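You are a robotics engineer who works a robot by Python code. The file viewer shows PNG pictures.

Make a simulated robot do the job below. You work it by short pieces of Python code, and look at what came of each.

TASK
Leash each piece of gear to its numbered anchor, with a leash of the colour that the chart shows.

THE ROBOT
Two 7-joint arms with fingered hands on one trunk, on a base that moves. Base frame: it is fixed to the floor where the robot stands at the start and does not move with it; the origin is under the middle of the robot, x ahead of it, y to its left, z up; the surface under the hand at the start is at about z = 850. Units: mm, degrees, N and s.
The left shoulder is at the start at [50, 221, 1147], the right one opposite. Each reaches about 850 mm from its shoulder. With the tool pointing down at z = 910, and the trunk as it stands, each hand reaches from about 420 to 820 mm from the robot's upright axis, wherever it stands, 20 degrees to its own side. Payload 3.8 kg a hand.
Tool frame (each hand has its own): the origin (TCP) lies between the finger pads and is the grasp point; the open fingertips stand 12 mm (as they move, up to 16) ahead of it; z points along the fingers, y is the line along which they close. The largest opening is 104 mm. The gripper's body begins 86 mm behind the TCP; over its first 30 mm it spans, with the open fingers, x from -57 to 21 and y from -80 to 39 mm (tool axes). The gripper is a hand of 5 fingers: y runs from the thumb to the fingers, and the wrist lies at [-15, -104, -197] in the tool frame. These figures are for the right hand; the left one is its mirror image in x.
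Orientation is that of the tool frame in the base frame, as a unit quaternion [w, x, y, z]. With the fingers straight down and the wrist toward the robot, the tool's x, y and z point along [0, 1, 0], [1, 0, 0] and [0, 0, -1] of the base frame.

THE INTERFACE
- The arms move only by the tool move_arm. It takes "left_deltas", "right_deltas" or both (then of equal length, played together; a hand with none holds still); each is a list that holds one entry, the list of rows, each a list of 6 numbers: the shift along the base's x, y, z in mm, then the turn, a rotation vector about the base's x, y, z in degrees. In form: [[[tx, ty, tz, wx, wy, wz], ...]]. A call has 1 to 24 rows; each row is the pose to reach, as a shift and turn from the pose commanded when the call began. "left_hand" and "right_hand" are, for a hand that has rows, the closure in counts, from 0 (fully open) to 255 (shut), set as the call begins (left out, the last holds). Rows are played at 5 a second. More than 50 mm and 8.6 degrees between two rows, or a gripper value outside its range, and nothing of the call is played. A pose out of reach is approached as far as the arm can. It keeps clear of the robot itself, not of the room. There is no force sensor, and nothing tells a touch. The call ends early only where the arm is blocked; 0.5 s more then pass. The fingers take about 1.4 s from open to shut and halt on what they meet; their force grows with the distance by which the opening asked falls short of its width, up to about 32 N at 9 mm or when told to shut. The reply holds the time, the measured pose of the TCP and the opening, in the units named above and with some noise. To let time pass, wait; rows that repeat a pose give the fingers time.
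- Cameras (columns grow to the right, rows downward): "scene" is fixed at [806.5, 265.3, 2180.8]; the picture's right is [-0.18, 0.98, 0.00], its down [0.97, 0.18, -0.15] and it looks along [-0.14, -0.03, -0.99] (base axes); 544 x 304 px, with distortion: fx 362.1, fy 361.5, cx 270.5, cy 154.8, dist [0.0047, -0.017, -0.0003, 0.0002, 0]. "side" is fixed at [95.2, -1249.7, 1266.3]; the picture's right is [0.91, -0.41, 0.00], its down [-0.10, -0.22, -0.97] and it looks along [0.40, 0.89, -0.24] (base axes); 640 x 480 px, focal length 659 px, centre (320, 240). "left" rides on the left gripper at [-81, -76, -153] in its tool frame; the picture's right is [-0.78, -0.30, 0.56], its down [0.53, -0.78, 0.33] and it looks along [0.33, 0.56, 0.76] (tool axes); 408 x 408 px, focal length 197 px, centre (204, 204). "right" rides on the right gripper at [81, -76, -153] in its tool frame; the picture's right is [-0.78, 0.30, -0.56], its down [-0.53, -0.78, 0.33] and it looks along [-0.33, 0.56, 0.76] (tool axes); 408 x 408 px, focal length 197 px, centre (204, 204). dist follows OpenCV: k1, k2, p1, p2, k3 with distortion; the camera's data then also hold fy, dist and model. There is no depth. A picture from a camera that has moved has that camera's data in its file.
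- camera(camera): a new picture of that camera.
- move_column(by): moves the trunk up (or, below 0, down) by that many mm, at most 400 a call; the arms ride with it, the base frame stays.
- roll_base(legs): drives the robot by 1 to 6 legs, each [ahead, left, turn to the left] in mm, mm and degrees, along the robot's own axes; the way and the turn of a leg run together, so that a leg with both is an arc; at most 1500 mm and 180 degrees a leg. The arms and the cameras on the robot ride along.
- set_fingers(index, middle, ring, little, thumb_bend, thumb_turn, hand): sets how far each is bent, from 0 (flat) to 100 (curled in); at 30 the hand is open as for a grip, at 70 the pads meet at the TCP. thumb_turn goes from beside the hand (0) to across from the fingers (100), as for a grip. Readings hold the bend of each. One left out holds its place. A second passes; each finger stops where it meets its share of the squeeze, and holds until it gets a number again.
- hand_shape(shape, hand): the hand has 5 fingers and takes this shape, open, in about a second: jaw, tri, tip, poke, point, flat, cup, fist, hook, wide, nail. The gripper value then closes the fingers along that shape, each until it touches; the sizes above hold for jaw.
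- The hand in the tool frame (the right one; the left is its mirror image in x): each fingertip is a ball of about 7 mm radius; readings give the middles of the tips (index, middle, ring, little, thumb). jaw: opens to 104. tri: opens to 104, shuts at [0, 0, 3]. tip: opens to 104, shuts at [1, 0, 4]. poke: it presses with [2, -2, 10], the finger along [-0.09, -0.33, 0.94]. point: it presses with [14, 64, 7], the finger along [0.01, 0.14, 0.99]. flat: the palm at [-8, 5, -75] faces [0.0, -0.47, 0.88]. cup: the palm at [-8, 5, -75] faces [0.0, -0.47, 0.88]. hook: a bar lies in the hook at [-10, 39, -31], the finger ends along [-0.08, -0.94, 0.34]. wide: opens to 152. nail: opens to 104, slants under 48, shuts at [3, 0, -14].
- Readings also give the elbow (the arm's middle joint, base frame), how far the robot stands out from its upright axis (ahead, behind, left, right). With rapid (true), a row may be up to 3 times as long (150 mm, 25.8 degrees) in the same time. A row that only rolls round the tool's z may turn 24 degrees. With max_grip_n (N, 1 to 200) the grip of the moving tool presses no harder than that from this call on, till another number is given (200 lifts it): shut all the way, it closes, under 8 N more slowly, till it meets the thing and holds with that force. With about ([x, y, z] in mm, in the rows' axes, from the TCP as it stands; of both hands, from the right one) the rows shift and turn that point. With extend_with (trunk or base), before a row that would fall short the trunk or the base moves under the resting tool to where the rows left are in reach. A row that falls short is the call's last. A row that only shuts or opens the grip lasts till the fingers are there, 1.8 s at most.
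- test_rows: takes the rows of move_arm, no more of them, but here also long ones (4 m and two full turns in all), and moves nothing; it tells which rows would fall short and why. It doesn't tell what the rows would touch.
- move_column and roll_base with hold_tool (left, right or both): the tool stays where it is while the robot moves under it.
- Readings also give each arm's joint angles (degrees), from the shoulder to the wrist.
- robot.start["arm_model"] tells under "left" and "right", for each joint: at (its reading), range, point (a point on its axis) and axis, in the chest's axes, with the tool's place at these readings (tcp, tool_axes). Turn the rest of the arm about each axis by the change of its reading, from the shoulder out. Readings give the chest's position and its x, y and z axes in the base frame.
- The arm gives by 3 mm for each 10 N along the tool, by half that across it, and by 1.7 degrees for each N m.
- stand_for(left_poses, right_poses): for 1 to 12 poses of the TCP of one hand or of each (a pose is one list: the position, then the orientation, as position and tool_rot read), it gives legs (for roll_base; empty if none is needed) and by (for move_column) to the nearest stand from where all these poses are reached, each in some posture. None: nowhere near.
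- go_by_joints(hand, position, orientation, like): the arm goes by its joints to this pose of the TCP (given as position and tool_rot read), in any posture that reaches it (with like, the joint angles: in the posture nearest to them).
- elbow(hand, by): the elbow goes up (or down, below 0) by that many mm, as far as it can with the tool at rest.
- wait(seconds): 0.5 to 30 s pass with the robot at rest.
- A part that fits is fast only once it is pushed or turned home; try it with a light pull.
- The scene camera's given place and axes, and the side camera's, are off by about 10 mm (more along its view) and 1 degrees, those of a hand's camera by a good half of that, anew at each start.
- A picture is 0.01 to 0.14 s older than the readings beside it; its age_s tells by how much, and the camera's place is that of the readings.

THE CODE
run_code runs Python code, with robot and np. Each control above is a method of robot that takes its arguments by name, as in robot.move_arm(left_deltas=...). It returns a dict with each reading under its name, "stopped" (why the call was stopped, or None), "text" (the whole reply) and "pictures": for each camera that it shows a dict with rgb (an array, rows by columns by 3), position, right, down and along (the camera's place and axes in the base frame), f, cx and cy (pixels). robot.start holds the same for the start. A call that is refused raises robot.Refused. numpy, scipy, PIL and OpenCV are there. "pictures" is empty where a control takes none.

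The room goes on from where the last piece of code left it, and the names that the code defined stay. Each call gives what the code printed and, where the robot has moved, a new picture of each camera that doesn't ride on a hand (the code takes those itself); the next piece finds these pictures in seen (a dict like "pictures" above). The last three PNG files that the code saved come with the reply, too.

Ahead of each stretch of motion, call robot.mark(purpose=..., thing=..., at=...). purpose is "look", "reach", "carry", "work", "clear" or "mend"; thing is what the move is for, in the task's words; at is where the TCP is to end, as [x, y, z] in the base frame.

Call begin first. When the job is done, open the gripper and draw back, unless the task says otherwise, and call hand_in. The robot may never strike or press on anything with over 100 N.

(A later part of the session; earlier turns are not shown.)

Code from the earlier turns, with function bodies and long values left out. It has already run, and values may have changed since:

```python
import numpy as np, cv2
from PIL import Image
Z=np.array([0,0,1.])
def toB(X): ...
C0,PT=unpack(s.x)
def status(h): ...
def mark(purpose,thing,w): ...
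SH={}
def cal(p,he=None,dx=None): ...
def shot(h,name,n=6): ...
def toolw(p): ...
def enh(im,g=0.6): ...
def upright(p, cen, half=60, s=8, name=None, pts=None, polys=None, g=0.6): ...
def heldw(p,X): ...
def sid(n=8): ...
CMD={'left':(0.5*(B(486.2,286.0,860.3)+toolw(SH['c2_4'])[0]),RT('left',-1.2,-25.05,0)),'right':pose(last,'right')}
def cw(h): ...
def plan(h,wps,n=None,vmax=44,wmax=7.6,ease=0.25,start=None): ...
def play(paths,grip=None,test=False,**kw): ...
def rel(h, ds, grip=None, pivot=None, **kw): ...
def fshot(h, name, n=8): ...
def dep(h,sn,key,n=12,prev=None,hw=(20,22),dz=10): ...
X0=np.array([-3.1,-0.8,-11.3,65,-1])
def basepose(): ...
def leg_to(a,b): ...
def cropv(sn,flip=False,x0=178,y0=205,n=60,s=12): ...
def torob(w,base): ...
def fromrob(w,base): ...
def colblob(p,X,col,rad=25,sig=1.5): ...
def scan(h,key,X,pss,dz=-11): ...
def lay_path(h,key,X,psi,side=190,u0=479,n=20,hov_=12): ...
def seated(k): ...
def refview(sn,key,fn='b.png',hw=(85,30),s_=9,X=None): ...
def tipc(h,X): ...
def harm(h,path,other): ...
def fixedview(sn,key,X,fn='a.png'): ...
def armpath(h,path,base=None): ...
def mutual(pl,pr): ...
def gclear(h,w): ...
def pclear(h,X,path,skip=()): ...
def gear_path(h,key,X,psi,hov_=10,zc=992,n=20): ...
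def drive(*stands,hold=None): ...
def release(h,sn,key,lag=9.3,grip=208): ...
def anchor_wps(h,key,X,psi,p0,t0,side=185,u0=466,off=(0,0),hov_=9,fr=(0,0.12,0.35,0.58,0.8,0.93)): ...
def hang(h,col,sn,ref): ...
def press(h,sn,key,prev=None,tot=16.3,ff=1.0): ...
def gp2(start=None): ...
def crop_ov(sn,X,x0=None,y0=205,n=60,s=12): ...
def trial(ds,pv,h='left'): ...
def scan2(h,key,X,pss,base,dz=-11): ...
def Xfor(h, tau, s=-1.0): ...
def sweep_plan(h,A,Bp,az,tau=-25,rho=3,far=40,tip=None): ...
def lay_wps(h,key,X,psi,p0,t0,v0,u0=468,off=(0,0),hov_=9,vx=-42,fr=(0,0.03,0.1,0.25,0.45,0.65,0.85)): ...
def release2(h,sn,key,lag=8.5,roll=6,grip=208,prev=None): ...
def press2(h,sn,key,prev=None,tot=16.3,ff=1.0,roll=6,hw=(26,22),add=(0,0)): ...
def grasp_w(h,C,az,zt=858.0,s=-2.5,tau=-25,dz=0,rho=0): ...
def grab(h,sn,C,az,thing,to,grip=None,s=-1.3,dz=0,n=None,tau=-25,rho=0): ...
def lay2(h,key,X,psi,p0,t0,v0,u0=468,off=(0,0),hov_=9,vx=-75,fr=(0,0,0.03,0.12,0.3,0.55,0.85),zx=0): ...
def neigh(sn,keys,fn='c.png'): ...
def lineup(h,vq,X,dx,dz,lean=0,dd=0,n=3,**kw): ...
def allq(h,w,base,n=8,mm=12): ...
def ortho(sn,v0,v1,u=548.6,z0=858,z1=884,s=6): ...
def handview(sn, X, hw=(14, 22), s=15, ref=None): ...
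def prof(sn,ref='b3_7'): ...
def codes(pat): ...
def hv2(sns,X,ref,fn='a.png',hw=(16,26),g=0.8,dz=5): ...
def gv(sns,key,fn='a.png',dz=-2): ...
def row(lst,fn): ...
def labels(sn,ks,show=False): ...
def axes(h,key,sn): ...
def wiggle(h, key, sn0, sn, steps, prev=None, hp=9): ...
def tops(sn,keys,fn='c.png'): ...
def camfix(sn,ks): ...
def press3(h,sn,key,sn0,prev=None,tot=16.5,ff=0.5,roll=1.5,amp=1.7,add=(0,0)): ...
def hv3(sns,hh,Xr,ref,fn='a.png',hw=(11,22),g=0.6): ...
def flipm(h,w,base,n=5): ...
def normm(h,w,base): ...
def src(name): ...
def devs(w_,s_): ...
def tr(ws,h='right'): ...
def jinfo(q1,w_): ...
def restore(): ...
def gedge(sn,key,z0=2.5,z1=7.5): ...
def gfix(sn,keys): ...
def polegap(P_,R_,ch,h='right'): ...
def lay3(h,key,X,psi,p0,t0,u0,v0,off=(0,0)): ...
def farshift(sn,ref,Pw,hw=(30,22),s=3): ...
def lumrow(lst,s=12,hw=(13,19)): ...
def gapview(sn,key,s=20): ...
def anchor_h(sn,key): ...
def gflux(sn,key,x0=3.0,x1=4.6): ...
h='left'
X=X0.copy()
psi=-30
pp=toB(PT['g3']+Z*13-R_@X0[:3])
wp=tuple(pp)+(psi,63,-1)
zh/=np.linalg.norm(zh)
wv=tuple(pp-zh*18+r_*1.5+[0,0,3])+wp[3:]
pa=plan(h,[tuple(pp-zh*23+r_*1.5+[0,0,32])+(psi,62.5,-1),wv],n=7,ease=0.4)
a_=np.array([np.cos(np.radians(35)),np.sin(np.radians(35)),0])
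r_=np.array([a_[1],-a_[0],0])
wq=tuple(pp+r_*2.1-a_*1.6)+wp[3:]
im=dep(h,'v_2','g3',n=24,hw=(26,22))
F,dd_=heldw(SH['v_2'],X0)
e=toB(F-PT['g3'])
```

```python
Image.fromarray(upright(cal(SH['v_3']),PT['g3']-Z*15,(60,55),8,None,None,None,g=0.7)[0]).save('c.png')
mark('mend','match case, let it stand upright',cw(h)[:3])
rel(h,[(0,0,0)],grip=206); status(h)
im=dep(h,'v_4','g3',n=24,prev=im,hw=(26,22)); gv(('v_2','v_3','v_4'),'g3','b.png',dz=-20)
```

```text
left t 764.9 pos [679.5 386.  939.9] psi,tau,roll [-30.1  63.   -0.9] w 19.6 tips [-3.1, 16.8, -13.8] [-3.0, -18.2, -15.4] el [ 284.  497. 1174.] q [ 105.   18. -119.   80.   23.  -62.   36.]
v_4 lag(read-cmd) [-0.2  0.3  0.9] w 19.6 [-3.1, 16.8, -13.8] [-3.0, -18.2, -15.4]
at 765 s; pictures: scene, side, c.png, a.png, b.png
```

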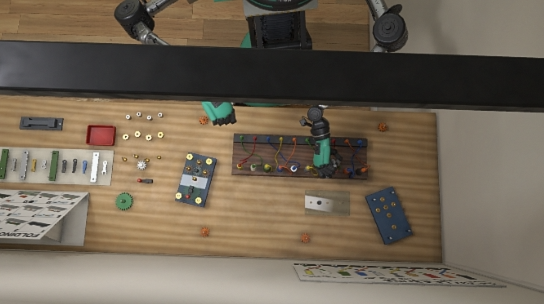

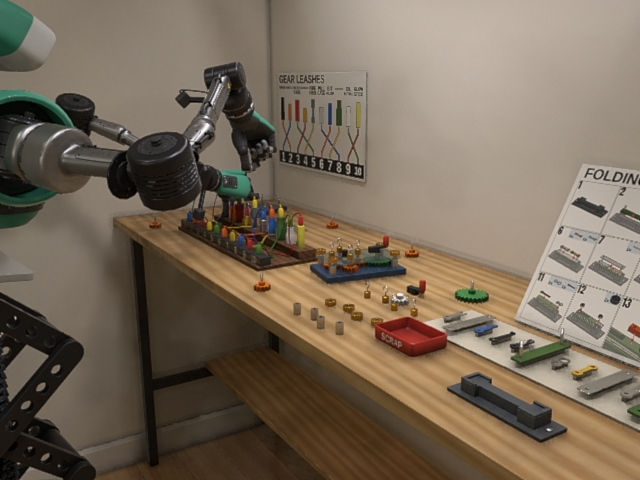

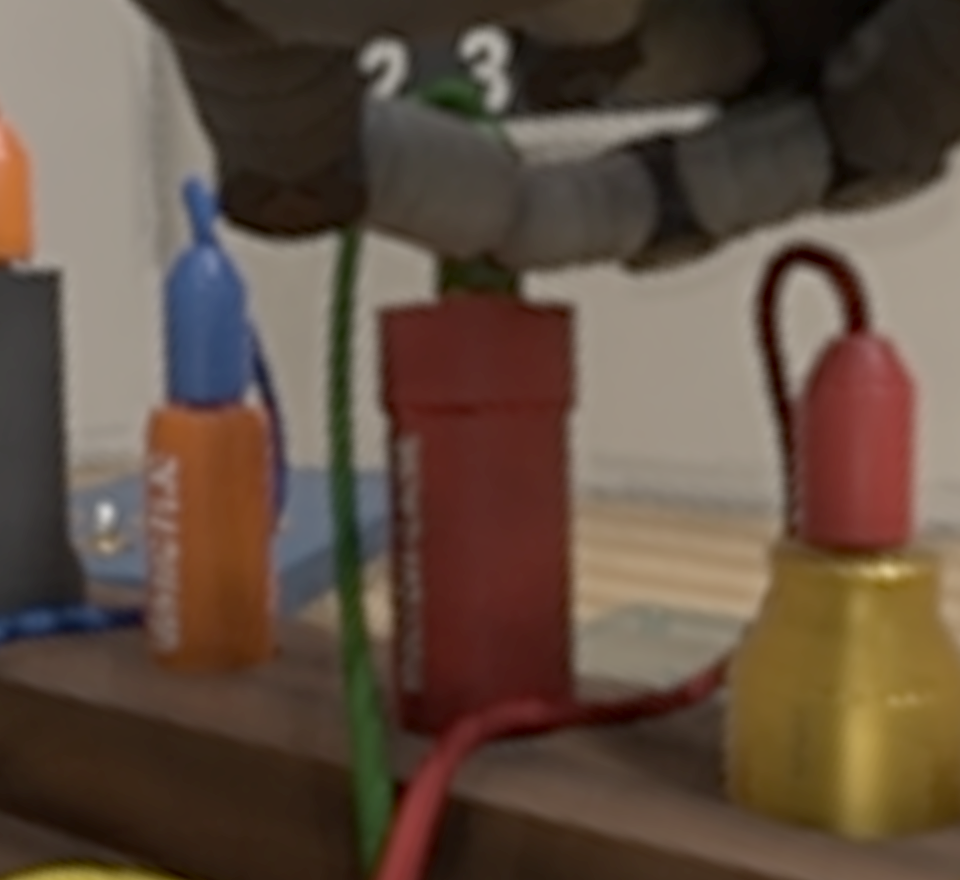

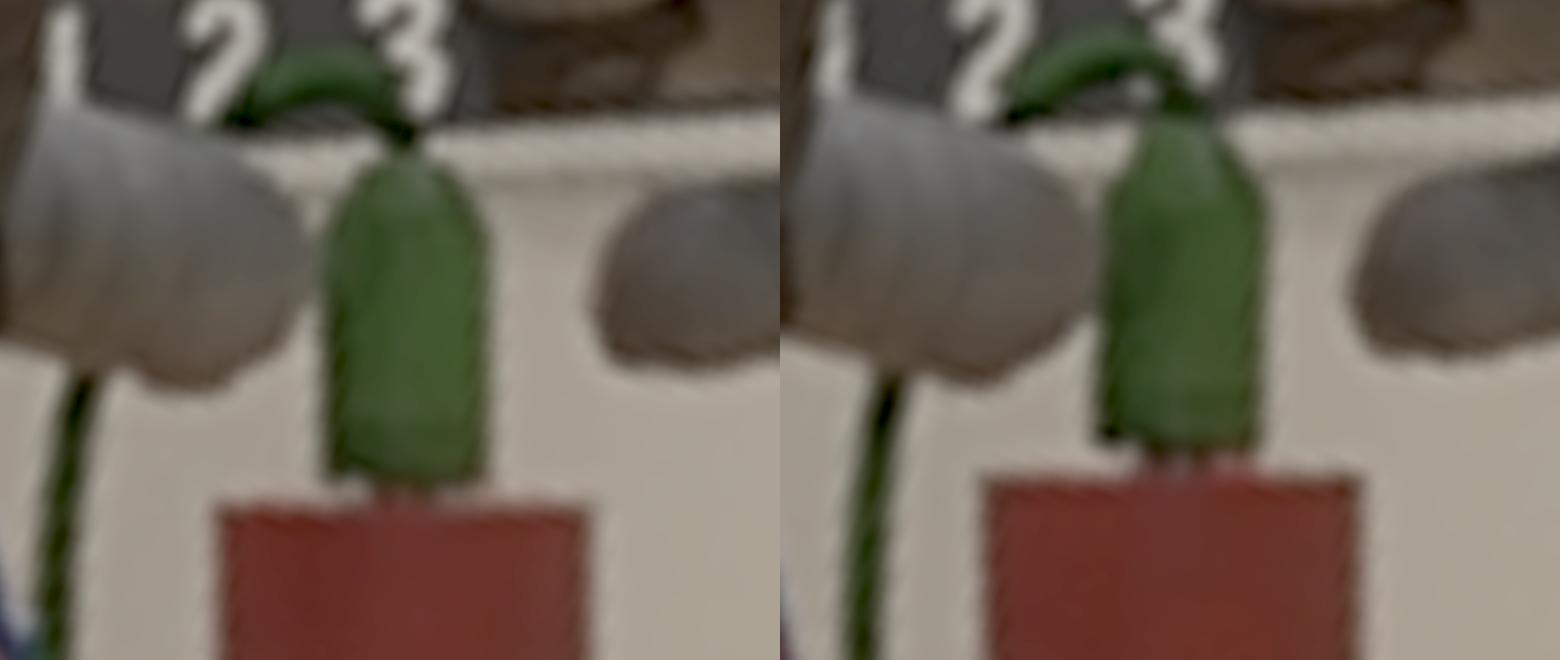

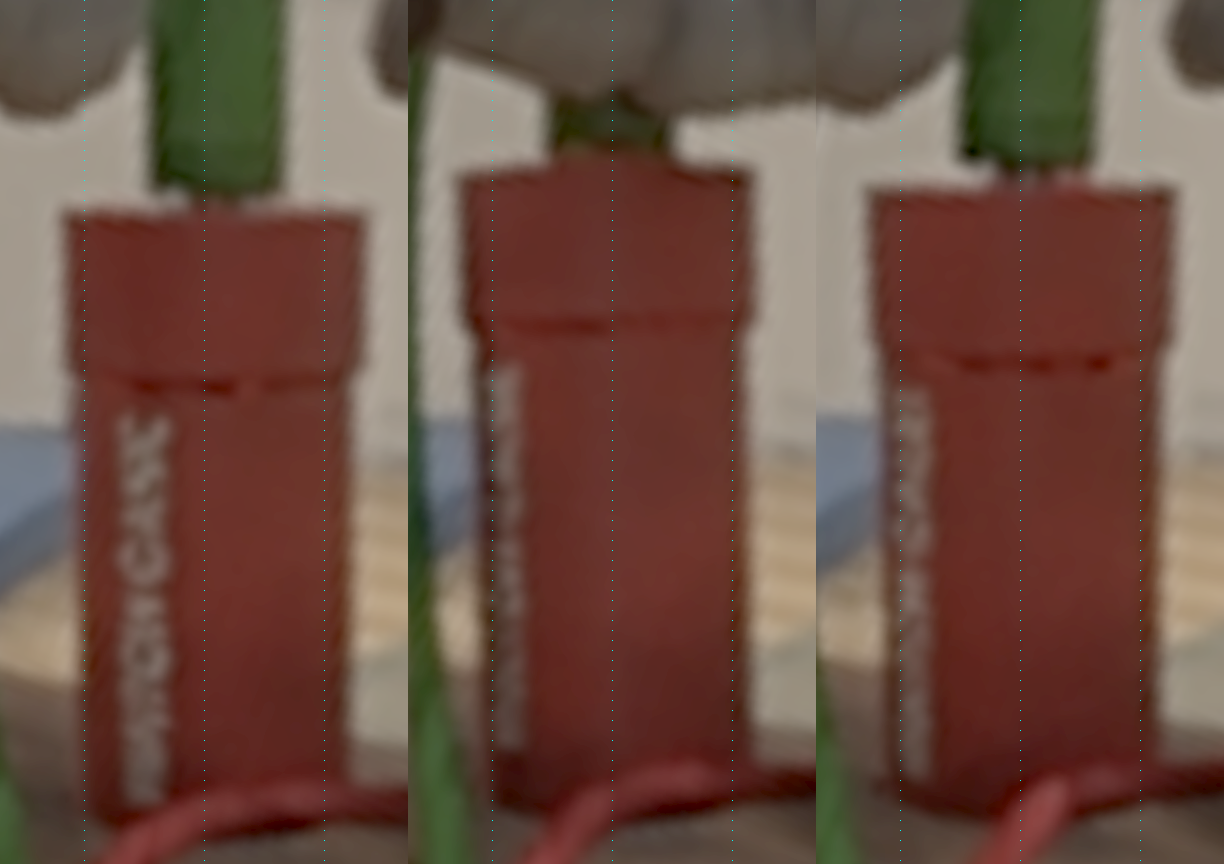

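```python
import time
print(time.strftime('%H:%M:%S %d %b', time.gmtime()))
status()
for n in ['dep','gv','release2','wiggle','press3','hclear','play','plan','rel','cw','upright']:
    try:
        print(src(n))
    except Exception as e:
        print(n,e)
```

```text
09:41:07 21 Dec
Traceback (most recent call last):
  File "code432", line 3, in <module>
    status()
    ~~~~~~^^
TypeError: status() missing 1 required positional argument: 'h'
at 765 s; pictures: none, as the robot has not moved
```

```python
status('left'); status('right')
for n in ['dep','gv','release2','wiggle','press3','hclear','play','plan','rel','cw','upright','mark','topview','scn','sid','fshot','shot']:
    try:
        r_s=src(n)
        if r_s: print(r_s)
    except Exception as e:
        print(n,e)
```

```text
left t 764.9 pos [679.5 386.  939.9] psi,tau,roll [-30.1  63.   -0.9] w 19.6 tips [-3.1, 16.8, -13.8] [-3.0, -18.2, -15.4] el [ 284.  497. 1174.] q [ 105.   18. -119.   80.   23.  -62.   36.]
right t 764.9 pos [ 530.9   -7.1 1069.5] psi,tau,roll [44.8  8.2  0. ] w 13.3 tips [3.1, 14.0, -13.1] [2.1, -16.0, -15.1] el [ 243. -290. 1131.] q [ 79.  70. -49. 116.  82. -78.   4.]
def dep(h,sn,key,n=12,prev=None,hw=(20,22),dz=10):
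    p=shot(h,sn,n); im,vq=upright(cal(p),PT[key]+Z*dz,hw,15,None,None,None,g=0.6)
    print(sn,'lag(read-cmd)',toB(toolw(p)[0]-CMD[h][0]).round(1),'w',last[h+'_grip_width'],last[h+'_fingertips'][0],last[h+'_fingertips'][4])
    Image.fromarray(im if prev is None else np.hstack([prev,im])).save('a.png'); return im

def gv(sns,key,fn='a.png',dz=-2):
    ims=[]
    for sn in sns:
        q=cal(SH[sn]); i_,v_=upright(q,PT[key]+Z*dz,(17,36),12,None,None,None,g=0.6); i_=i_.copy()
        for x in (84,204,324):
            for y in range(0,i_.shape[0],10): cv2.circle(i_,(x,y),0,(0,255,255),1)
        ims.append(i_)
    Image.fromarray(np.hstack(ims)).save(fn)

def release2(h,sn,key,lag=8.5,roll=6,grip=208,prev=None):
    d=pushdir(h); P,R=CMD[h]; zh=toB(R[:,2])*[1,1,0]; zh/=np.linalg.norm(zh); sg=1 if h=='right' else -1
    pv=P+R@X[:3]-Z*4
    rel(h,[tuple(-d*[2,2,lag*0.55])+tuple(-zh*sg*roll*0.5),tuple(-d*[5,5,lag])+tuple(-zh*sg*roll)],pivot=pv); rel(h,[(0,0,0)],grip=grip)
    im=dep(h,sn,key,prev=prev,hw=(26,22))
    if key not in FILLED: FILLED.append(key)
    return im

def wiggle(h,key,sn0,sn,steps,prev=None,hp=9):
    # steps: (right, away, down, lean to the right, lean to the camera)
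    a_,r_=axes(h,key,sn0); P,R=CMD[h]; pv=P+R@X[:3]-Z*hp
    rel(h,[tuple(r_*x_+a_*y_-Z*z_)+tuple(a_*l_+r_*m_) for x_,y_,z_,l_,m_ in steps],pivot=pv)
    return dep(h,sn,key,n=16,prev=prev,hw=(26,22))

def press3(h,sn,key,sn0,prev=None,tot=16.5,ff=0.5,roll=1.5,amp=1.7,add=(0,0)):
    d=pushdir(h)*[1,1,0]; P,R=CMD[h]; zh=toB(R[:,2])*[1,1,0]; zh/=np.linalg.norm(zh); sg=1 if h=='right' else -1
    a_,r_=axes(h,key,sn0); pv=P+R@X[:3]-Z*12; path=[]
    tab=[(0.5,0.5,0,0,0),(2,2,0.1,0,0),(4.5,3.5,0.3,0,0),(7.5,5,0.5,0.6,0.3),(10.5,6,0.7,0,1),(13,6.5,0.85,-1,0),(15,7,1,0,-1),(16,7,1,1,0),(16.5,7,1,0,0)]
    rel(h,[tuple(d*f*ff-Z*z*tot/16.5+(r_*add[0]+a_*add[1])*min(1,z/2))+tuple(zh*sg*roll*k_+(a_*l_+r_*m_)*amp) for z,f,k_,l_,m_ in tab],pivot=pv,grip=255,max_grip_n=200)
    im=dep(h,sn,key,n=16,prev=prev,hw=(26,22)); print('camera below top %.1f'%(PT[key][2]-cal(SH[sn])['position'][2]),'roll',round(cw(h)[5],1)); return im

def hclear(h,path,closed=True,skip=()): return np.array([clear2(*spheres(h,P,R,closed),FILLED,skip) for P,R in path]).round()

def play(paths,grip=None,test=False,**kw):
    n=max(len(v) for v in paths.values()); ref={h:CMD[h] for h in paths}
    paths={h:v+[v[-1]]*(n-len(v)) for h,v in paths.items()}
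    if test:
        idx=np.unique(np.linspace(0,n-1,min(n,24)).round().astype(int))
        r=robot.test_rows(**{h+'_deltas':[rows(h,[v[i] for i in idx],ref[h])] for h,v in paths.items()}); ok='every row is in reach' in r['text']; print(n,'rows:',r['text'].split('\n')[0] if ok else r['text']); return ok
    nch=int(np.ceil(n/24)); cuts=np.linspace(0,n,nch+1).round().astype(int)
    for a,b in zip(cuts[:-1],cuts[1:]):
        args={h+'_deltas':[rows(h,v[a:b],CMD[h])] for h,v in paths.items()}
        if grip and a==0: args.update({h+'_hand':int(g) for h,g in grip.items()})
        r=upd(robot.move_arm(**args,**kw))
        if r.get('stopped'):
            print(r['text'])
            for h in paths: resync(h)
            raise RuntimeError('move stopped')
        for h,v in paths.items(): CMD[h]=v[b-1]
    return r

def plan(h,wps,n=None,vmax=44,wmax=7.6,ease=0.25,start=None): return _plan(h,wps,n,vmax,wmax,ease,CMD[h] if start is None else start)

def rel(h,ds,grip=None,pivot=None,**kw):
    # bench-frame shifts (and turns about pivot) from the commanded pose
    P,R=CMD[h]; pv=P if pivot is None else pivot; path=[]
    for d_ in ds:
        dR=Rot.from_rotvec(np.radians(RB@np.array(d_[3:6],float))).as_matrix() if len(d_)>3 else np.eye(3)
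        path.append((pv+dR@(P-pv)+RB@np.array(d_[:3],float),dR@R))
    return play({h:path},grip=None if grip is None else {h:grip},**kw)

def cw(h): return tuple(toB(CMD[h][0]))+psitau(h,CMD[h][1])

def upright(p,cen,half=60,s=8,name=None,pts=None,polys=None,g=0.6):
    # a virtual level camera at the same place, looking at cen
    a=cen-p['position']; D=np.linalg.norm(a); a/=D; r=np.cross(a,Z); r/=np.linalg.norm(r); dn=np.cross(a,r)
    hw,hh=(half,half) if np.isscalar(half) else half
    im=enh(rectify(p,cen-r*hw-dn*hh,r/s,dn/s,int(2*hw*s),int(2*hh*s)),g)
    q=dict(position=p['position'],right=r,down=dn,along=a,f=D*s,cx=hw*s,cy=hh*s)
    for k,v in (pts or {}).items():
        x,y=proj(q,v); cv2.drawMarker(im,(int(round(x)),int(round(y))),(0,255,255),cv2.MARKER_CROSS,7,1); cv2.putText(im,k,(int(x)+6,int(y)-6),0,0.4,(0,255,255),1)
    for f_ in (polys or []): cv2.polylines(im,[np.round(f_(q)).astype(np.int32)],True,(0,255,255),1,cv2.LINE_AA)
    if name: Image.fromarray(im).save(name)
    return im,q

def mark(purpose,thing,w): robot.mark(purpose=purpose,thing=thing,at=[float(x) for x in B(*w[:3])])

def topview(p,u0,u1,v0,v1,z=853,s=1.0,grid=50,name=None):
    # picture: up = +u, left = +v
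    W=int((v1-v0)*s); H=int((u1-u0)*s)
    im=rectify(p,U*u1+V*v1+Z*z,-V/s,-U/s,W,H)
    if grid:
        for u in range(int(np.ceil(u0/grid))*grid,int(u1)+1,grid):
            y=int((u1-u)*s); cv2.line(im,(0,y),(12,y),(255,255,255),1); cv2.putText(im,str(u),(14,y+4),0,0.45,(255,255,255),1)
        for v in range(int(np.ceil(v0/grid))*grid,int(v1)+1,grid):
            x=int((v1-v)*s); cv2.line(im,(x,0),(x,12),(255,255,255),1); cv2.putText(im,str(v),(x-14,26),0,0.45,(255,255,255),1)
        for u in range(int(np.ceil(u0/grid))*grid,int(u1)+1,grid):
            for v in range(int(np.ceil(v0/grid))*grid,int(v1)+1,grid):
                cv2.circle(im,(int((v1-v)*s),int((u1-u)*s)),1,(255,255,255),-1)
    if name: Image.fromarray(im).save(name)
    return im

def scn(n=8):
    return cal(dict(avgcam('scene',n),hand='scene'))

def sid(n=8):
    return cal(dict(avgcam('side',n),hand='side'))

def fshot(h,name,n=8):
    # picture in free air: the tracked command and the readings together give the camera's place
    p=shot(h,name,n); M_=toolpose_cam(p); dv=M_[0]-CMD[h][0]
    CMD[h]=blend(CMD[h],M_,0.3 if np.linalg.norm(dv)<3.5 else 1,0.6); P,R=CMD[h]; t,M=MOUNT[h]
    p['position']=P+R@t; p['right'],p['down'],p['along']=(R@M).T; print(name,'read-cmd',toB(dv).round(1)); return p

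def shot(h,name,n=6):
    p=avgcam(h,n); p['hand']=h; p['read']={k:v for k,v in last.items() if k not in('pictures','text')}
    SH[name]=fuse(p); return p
at 765 s; pictures: none, as the robot has not moved
```

```python
print([k for k in SH if k.startswith('v_')])
p=shot('left','v_5',20)
gv(['v_2','v_4','v_5'],'g3',fn='a.png')
Image.fromarray(enh(p['rgb'],0.7)).resize((1020,1020),Image.LANCZOS).save('b.png')
s_=sid(16)
im,_q=upright(s_,PT['g3'],(160,90),4,None,None,None,g=0.7)
Image.fromarray(im).save('c.png')
```

```text
['v_0', 'v_1', 'v_2', 'v_3', 'v_4']
at 765 s; pictures: a.png, b.png, c.png
```

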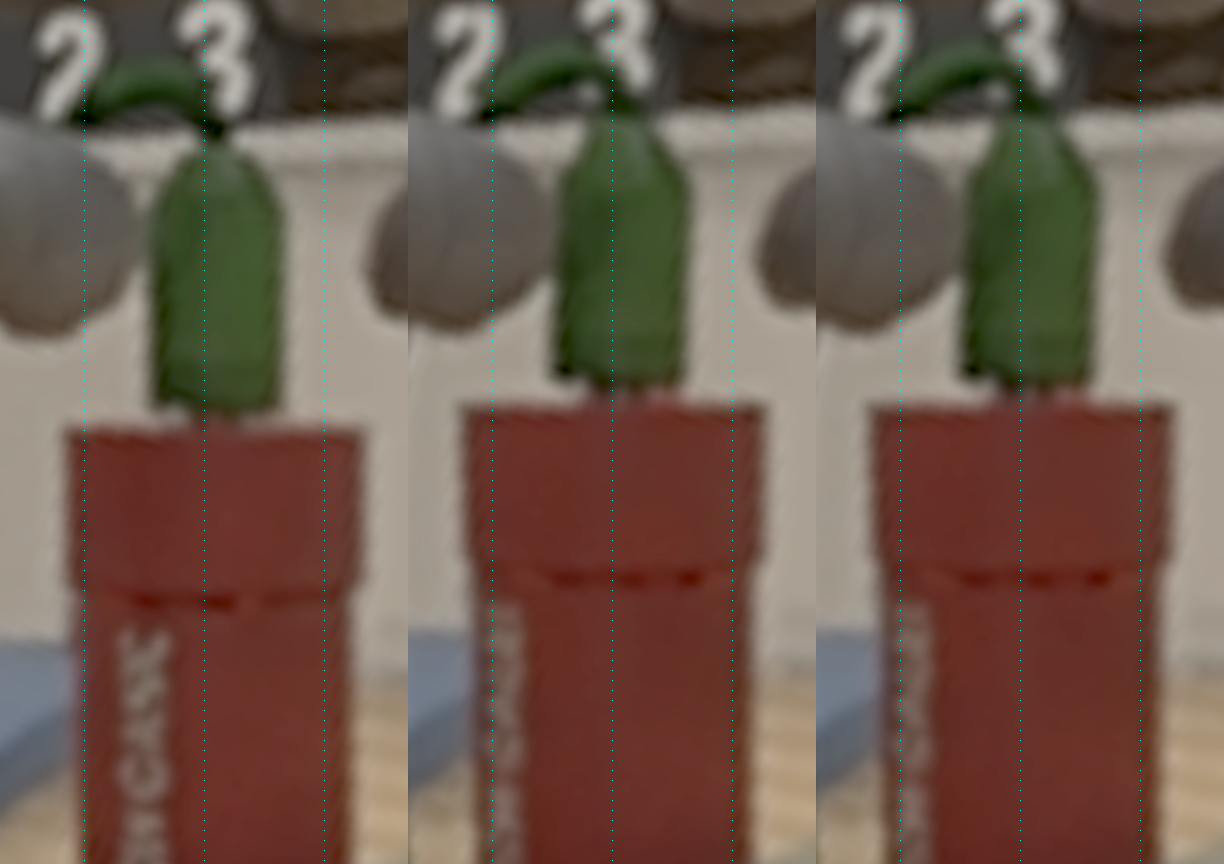

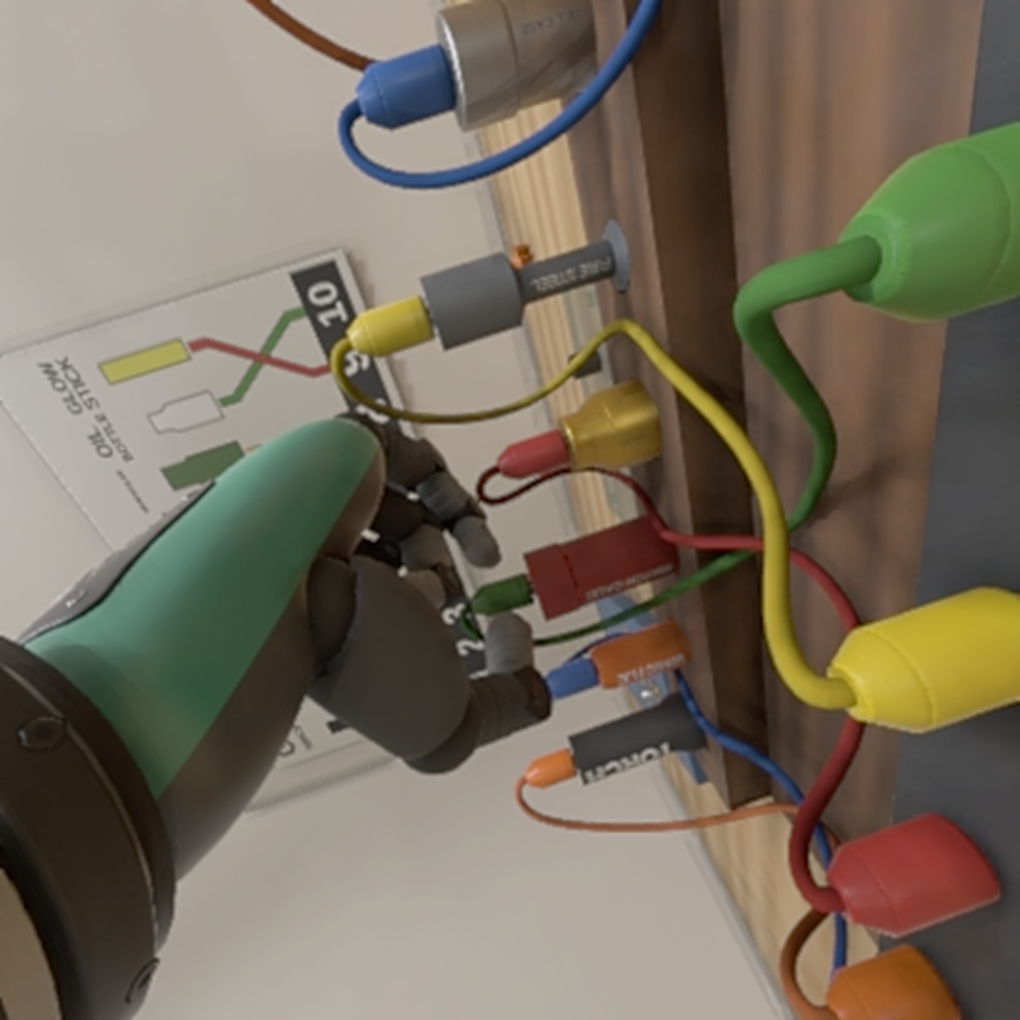

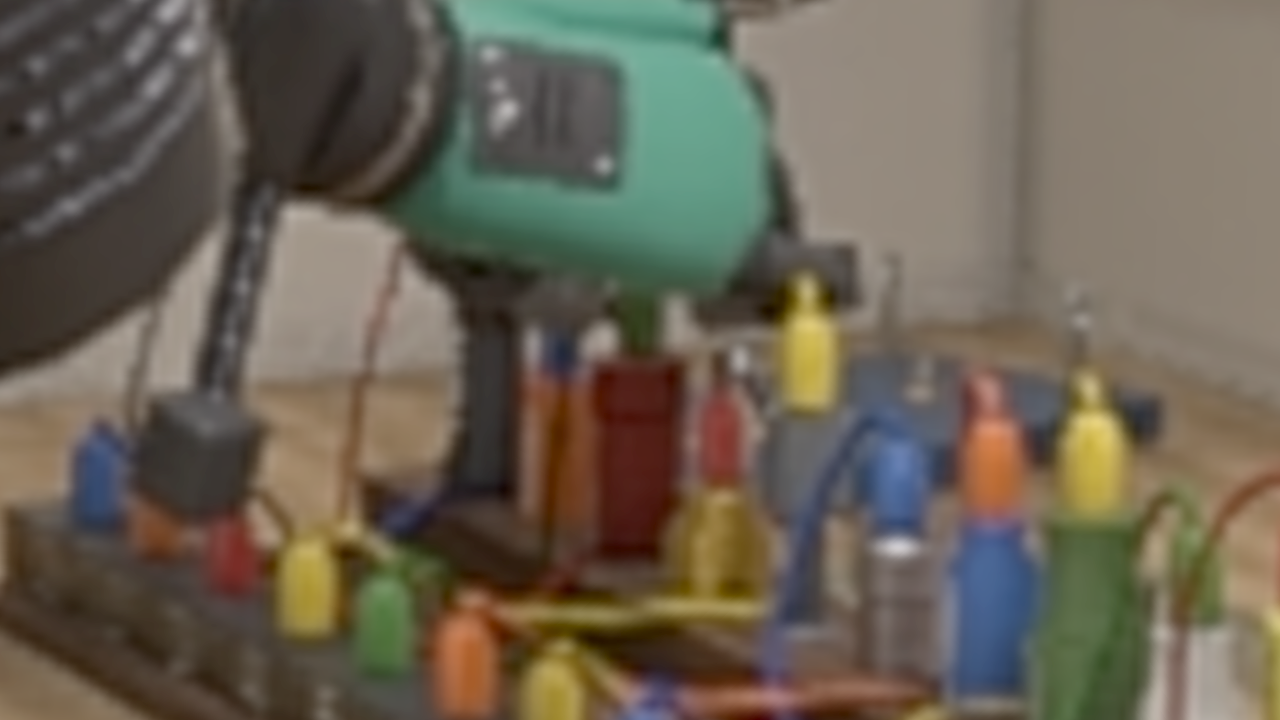

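```python
p5=shot('left','v_6',48)
q=cal(SH['v_6']); print('cam',toB(q['position']).round(1))
ims=[]
for k in ['g1','g2','g3','g4','g5','g6']:
    i_,v_=upright(q,PT[k]+Z*6,(13,24),14,None,None,None,g=0.6); ims.append(i_)
    print(k,toB(PT[k]).round(1),'dist',np.linalg.norm(PT[k]-q['position']).round(0))
Image.fromarray(np.hstack(ims)).save('a.png')
# raw comparison before / after the regrip
A=SH['v_2']['rgb'].astype(np.float32); Bq=SH['v_6']['rgb'].astype(np.float32)
ga=cv2.cvtColor(A,cv2.COLOR_RGB2GRAY); gb=cv2.cvtColor(Bq,cv2.COLOR_RGB2GRAY)
m=np.zeros((408,408),np.uint8); m[60:190,130:300]=1; m[258:340,205:300]=1
Wm=np.eye(3,dtype=np.float32)
cc,Wm=cv2.findTransformECC(ga,gb,Wm,cv2.MOTION_HOMOGRAPHY,(3,200,1e-6),m,1); print(cc,Wm.round(4))
Bw=cv2.warpPerspective(Bq,Wm,(408,408),flags=cv2.INTER_CUBIC|cv2.WARP_INVERSE_MAP)
q2=cal(SH['v_2']); qb=dict(q2,rgb=np.clip(Bw,0,255).astype(q2['rgb'].dtype))
i1,_=upright(q2,PT['g3']-Z*12,(40,48),8,None,None,None,g=0.6); i2,_=upright(qb,PT['g3']-Z*12,(40,48),8,None,None,None,g=0.6)
Image.fromarray(np.hstack([i1,i2])).save('b.png')
```

```text
cam [524.9 274.2 936.6]
g1 [673.1 474.9 935.6] dist 250.0
g2 [673.1 426.8 916.4] dist 214.0
g3 [673.  378.7 929.9] dist 181.0
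g4 [672.9 330.6 905.8] dist 161.0
g5 [672.9 282.6 933.9] dist 148.0
g6 [672.8 234.5 911.9] dist 155.0
0.9798464627604844 [[ 0.99  0.01 -1.04]
 [-0.    1.01 -1.07]
 [-0.    0.    1.  ]]
at 765 s; pictures: b.png
```

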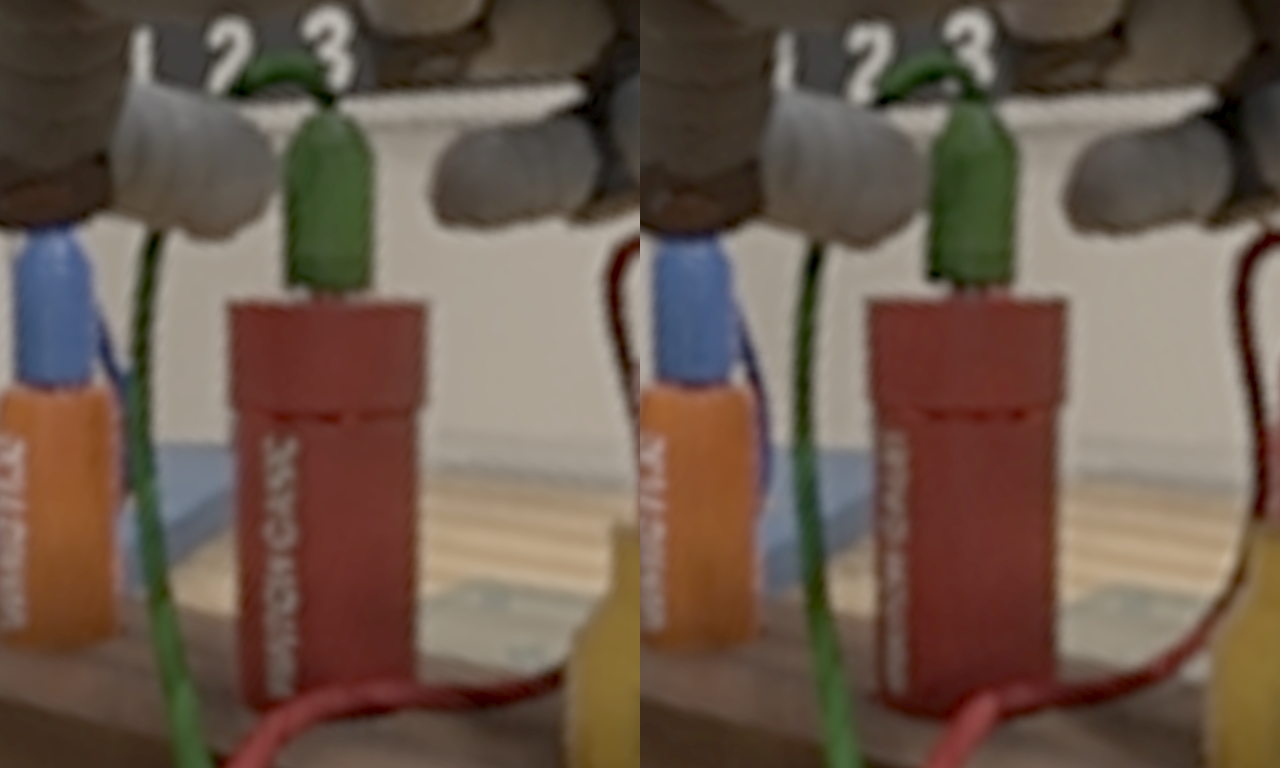

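```python
Image.fromarray(np.hstack(ims[:6])).resize((1638,504),Image.LANCZOS).save('row1.png')
ims2=[]
for k in ['g1','g3','g5']:
    i_,v_=upright(q,PT[k]+Z*9,(14,20),18,None,None,None,g=0.7); ims2.append(i_)
Image.fromarray(np.hstack(ims2)).save('row2.png')
print([k for k in SH][-80:])
```

```text
['o1_4', 'o1_5', 'o1_6', 'o1_7', 'o1_8', 'o1_9', 'o1_10', 'o1_11', 'o1_12', 'o2_0', 'o2_1_at', 'o2_1', 'o2_2', 'o2_3', 'o2_4', 'o2_5', 'o2_6', 'y3_0', 'y3_1', 'y3_2_at', 'y3_2', 'y3_3', 'y3_4', 'y3_5', 'y3_6', 'y3_7', 'y3_8', 'y3_9', 'y4_0', 'y4_1_at', 'y4_1', 'y4_2', 'y4_3', 'y4_4', 'y4_5', 'y4_6', 'g3_0', 'g3_1', 'g3_2_at', 'g3_2', 'g3_3', 'g3_4', 'g3_5', 'g3_6', 'g3_7', 'g4_0', 'g4_1_at', 'g4_1', 'g4_2', 'g4_3', 'g4_3b', 'g4_4', 'g4_5', 'g4_6', 'g4_7', 'r3_0', 'r3_1', 'r3_2_at', 'r3_2', 'r3_3', 'r3_4', 'r3_4L', 'r3_5', 'r3_6', 'r3_7', 'r3_8', 'r4_0', 'r4_1_at', 'r4_1', 'r4_2', 'r4_3', 'r4_4', 'r4_5', 'v_0', 'v_1', 'v_2', 'v_3', 'v_4', 'v_5', 'v_6']
at 765 s; pictures: row1.png, row2.png
```

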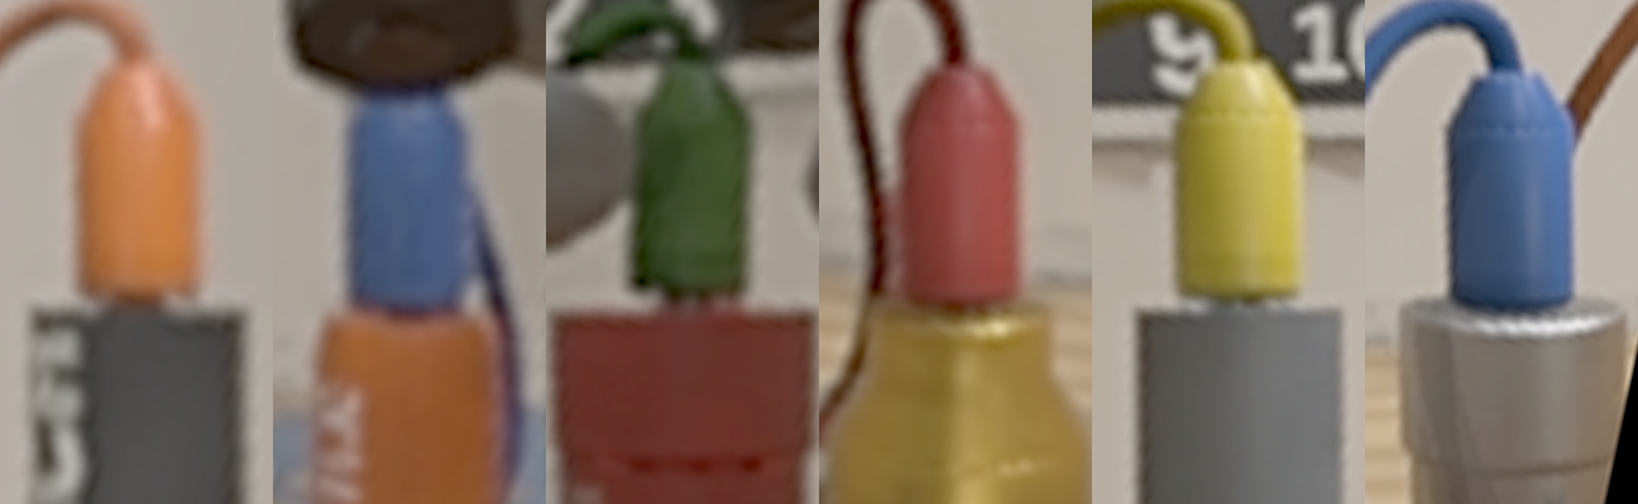

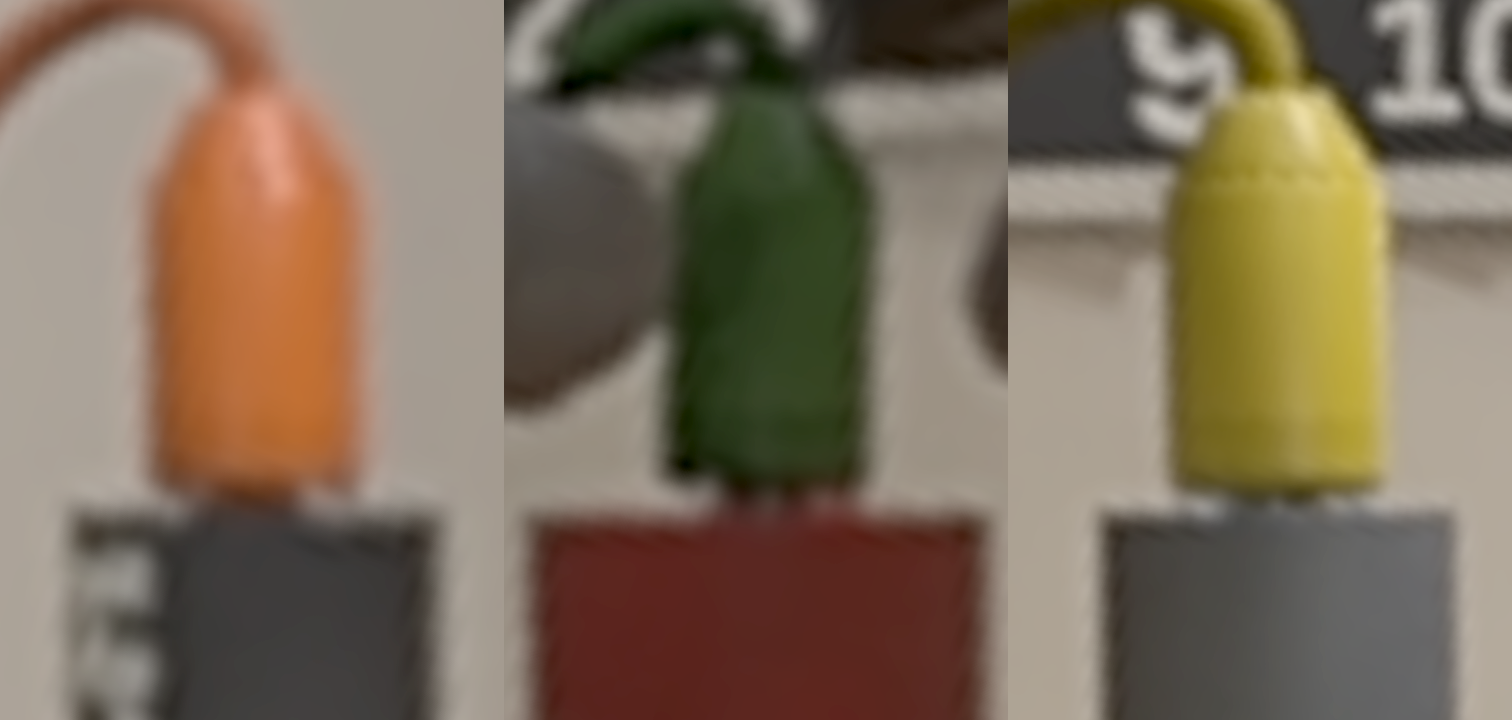

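```python
h='left'; print('X0',np.round(X0,2),'X',np.round(X,2))
P,R=CMD[h]; q=cal(SH['v_6'])
print('cmd',np.round(cw(h),1)); print('pinch pt',toB(P+R@X[:3]).round(1),'PT',toB(PT['g3']).round(1))
print('read',toB(toolw(SH['v_6'])[0]).round(1))
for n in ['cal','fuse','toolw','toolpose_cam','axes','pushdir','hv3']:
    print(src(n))
gv(['v_2','v_3','v_6'],'g3',fn='a.png')
for k in ['v_2','v_3','v_4','v_6']:
    r=SH[k]['read']; print(k,r['left_grip_width'],r['left_fingertips'])
```

```text
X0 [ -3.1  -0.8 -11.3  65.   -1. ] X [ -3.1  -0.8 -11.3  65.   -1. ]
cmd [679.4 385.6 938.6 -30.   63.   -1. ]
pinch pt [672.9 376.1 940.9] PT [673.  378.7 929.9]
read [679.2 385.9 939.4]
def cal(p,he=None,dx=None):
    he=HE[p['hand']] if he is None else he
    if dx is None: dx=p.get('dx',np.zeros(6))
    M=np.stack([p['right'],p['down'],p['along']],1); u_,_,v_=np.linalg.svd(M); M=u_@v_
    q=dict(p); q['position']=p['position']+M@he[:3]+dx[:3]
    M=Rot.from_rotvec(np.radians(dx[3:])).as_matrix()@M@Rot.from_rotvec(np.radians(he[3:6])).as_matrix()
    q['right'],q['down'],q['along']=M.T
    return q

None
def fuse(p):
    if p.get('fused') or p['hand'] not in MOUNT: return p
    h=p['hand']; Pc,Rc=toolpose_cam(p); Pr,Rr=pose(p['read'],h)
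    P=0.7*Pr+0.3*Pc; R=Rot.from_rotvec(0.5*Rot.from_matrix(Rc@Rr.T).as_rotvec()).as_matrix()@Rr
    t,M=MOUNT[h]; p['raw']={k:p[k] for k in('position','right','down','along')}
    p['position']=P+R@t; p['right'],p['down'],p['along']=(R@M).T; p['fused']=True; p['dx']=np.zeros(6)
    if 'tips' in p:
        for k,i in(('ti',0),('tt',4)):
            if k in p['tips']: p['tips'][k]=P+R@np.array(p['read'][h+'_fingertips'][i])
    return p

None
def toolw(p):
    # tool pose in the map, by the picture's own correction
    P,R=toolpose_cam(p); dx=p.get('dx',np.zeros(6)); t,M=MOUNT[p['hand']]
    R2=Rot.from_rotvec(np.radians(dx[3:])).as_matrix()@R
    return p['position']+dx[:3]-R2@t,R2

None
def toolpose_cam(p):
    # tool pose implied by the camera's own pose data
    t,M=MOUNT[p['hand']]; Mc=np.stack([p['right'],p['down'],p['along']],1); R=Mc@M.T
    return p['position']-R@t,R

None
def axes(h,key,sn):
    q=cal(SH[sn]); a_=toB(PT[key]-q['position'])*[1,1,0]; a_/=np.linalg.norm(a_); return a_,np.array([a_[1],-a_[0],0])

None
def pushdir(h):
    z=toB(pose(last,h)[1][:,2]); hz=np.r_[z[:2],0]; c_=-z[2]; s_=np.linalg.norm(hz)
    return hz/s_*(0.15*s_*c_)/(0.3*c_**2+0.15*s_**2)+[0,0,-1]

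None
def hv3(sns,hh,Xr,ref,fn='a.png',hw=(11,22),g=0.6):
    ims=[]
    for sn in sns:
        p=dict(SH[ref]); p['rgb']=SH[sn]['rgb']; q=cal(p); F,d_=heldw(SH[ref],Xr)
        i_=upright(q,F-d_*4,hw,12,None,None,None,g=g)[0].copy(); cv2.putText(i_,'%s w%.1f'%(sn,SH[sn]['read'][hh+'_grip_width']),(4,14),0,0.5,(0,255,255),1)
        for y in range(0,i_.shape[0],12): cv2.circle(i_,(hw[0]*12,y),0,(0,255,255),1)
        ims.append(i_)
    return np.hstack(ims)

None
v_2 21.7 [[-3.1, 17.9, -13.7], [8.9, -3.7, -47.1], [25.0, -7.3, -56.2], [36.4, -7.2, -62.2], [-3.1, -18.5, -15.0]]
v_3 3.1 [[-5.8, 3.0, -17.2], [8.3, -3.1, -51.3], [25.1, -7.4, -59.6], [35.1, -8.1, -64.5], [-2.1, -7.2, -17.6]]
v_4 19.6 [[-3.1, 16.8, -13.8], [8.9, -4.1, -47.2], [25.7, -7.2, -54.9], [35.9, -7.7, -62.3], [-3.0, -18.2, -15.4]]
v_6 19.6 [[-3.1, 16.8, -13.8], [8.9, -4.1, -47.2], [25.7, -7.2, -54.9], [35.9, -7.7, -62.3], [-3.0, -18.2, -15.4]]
at 765 s; pictures: a.png
```

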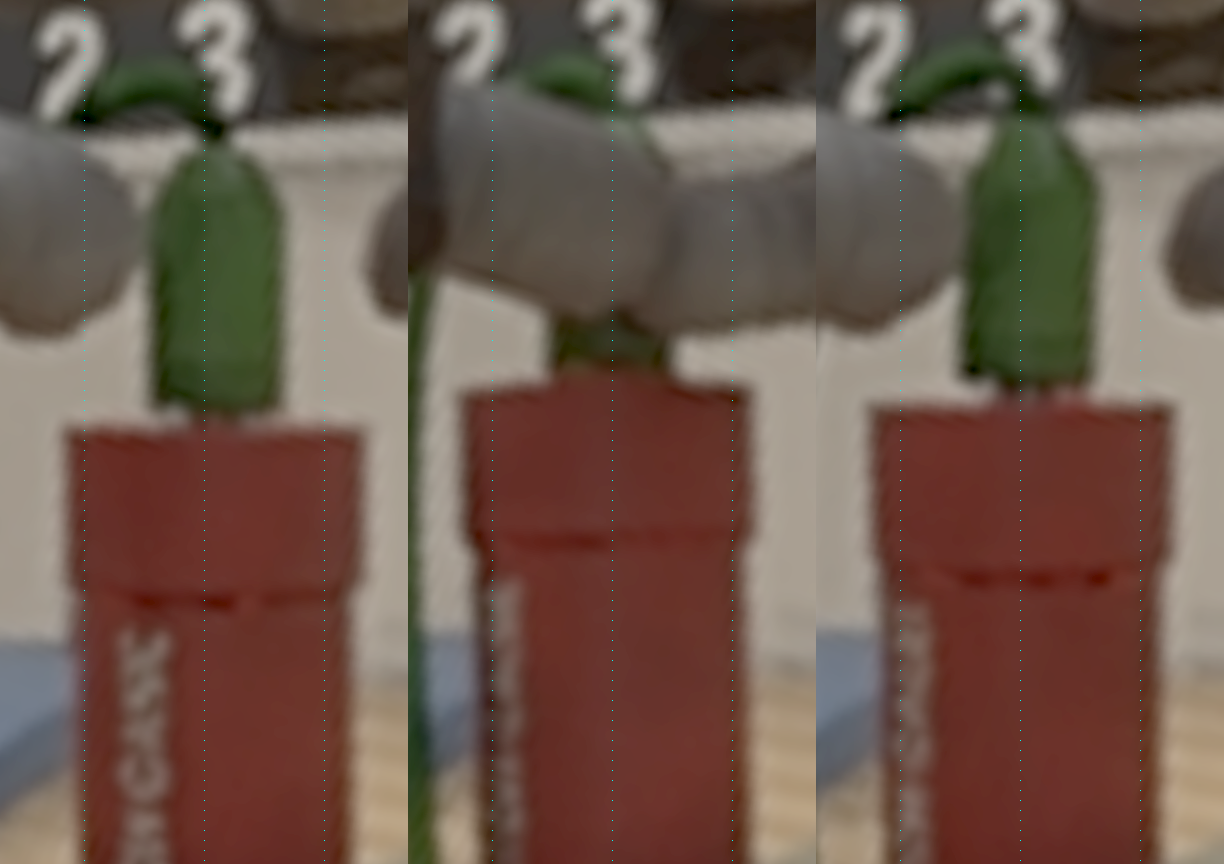

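```python
q=cal(SH['v_6']); ims=[]
for k in ['a2','a3','a4','a5']:
    i_,v_=upright(q,PT[k]+Z*15,(10,16),16,None,None,None,g=0.7); i_=i_.copy()
    for y in range(0,i_.shape[0],8): cv2.circle(i_,(160,y),0,(0,255,255),1)
    ims.append(i_); print(k,toB(PT[k]).round(1),np.linalg.norm(PT[k]-q['position']).round(0))
Image.fromarray(np.hstack(ims)).save('an.png')
for k in ['v_0','v_1','v_2','v_3','v_4','v_6']:
    print(k,toB(cal(SH[k])['position']).round(1),toB(toolw(SH[k])[0]).round(1))
gv(['v_0','v_1','v_2'],'g3',fn='gv.png')
```

```text
a2 [563.  427.  880.7] 167.0
a3 [562.9 378.9 880.7] 125.0
a4 [562.8 330.8 880.7] 88.0
a5 [562.8 282.7 880.7] 68.0
v_0 [ 509.8  249.6 1022.6] [ 664.4  360.9 1018.8]
v_1 [517.1 259.9 940.7] [671.2 371.8 943.8]
v_2 [525.3 273.8 936.1] [679.7 385.4 939. ]
v_3 [524.6 273.7 936.5] [678.9 385.4 939.4]
v_4 [524.9 274.2 936.6] [679.2 385.9 939.4]
v_6 [524.9 274.2 936.6] [679.2 385.9 939.4]
at 765 s; pictures: an.png, gv.png
```

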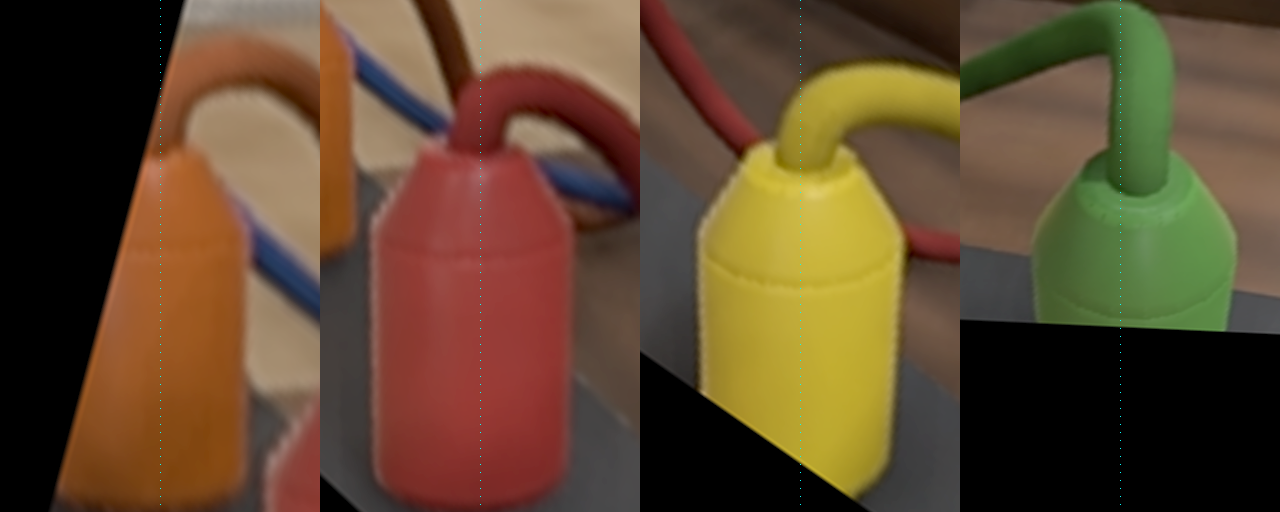

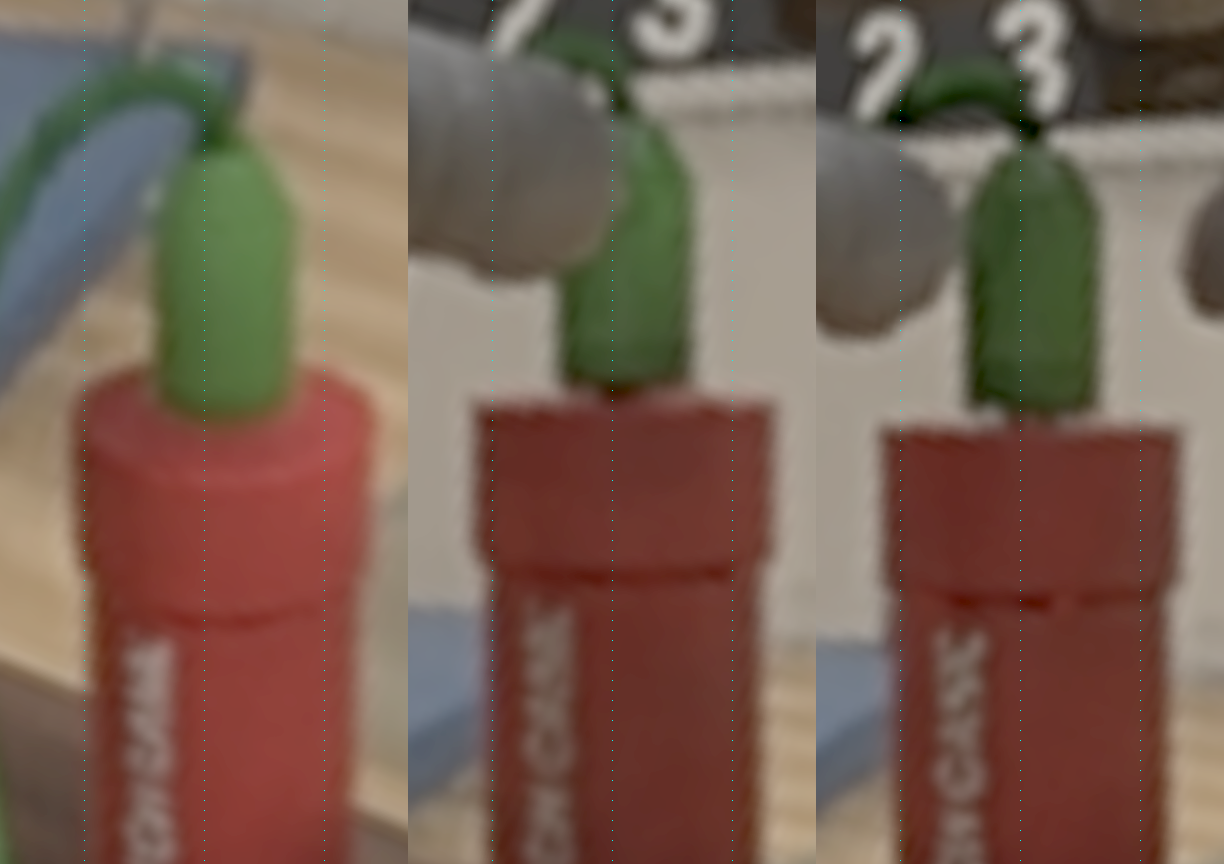

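```python
h='left'; P,R=CMD[h]; zh=toB(R[:,2])*[1,1,0]; zh/=np.linalg.norm(zh); rr=np.array([zh[1],-zh[0],0]); print(zh)
dv_=zh*3.7-rr*0.5
mark('reach','green plug in the match case',tuple(np.array(cw(h)[:3])+dv_))
rel(h,[tuple(dv_*0.6),tuple(dv_)])
im0=dep(h,'v_7','g3',n=16,hw=(26,22))
gv(['v_6','v_7'],'g3',fn='gv.png')
```

```text
[ 0.51  0.86 -0.  ]
v_7 lag(read-cmd) [ 1.  -1.1  0.4] w 20.2 [-3.1, 16.8, -13.8] [-3.0, -18.2, -15.4]
at 766 s; pictures: scene, side, a.png, gv.png
```

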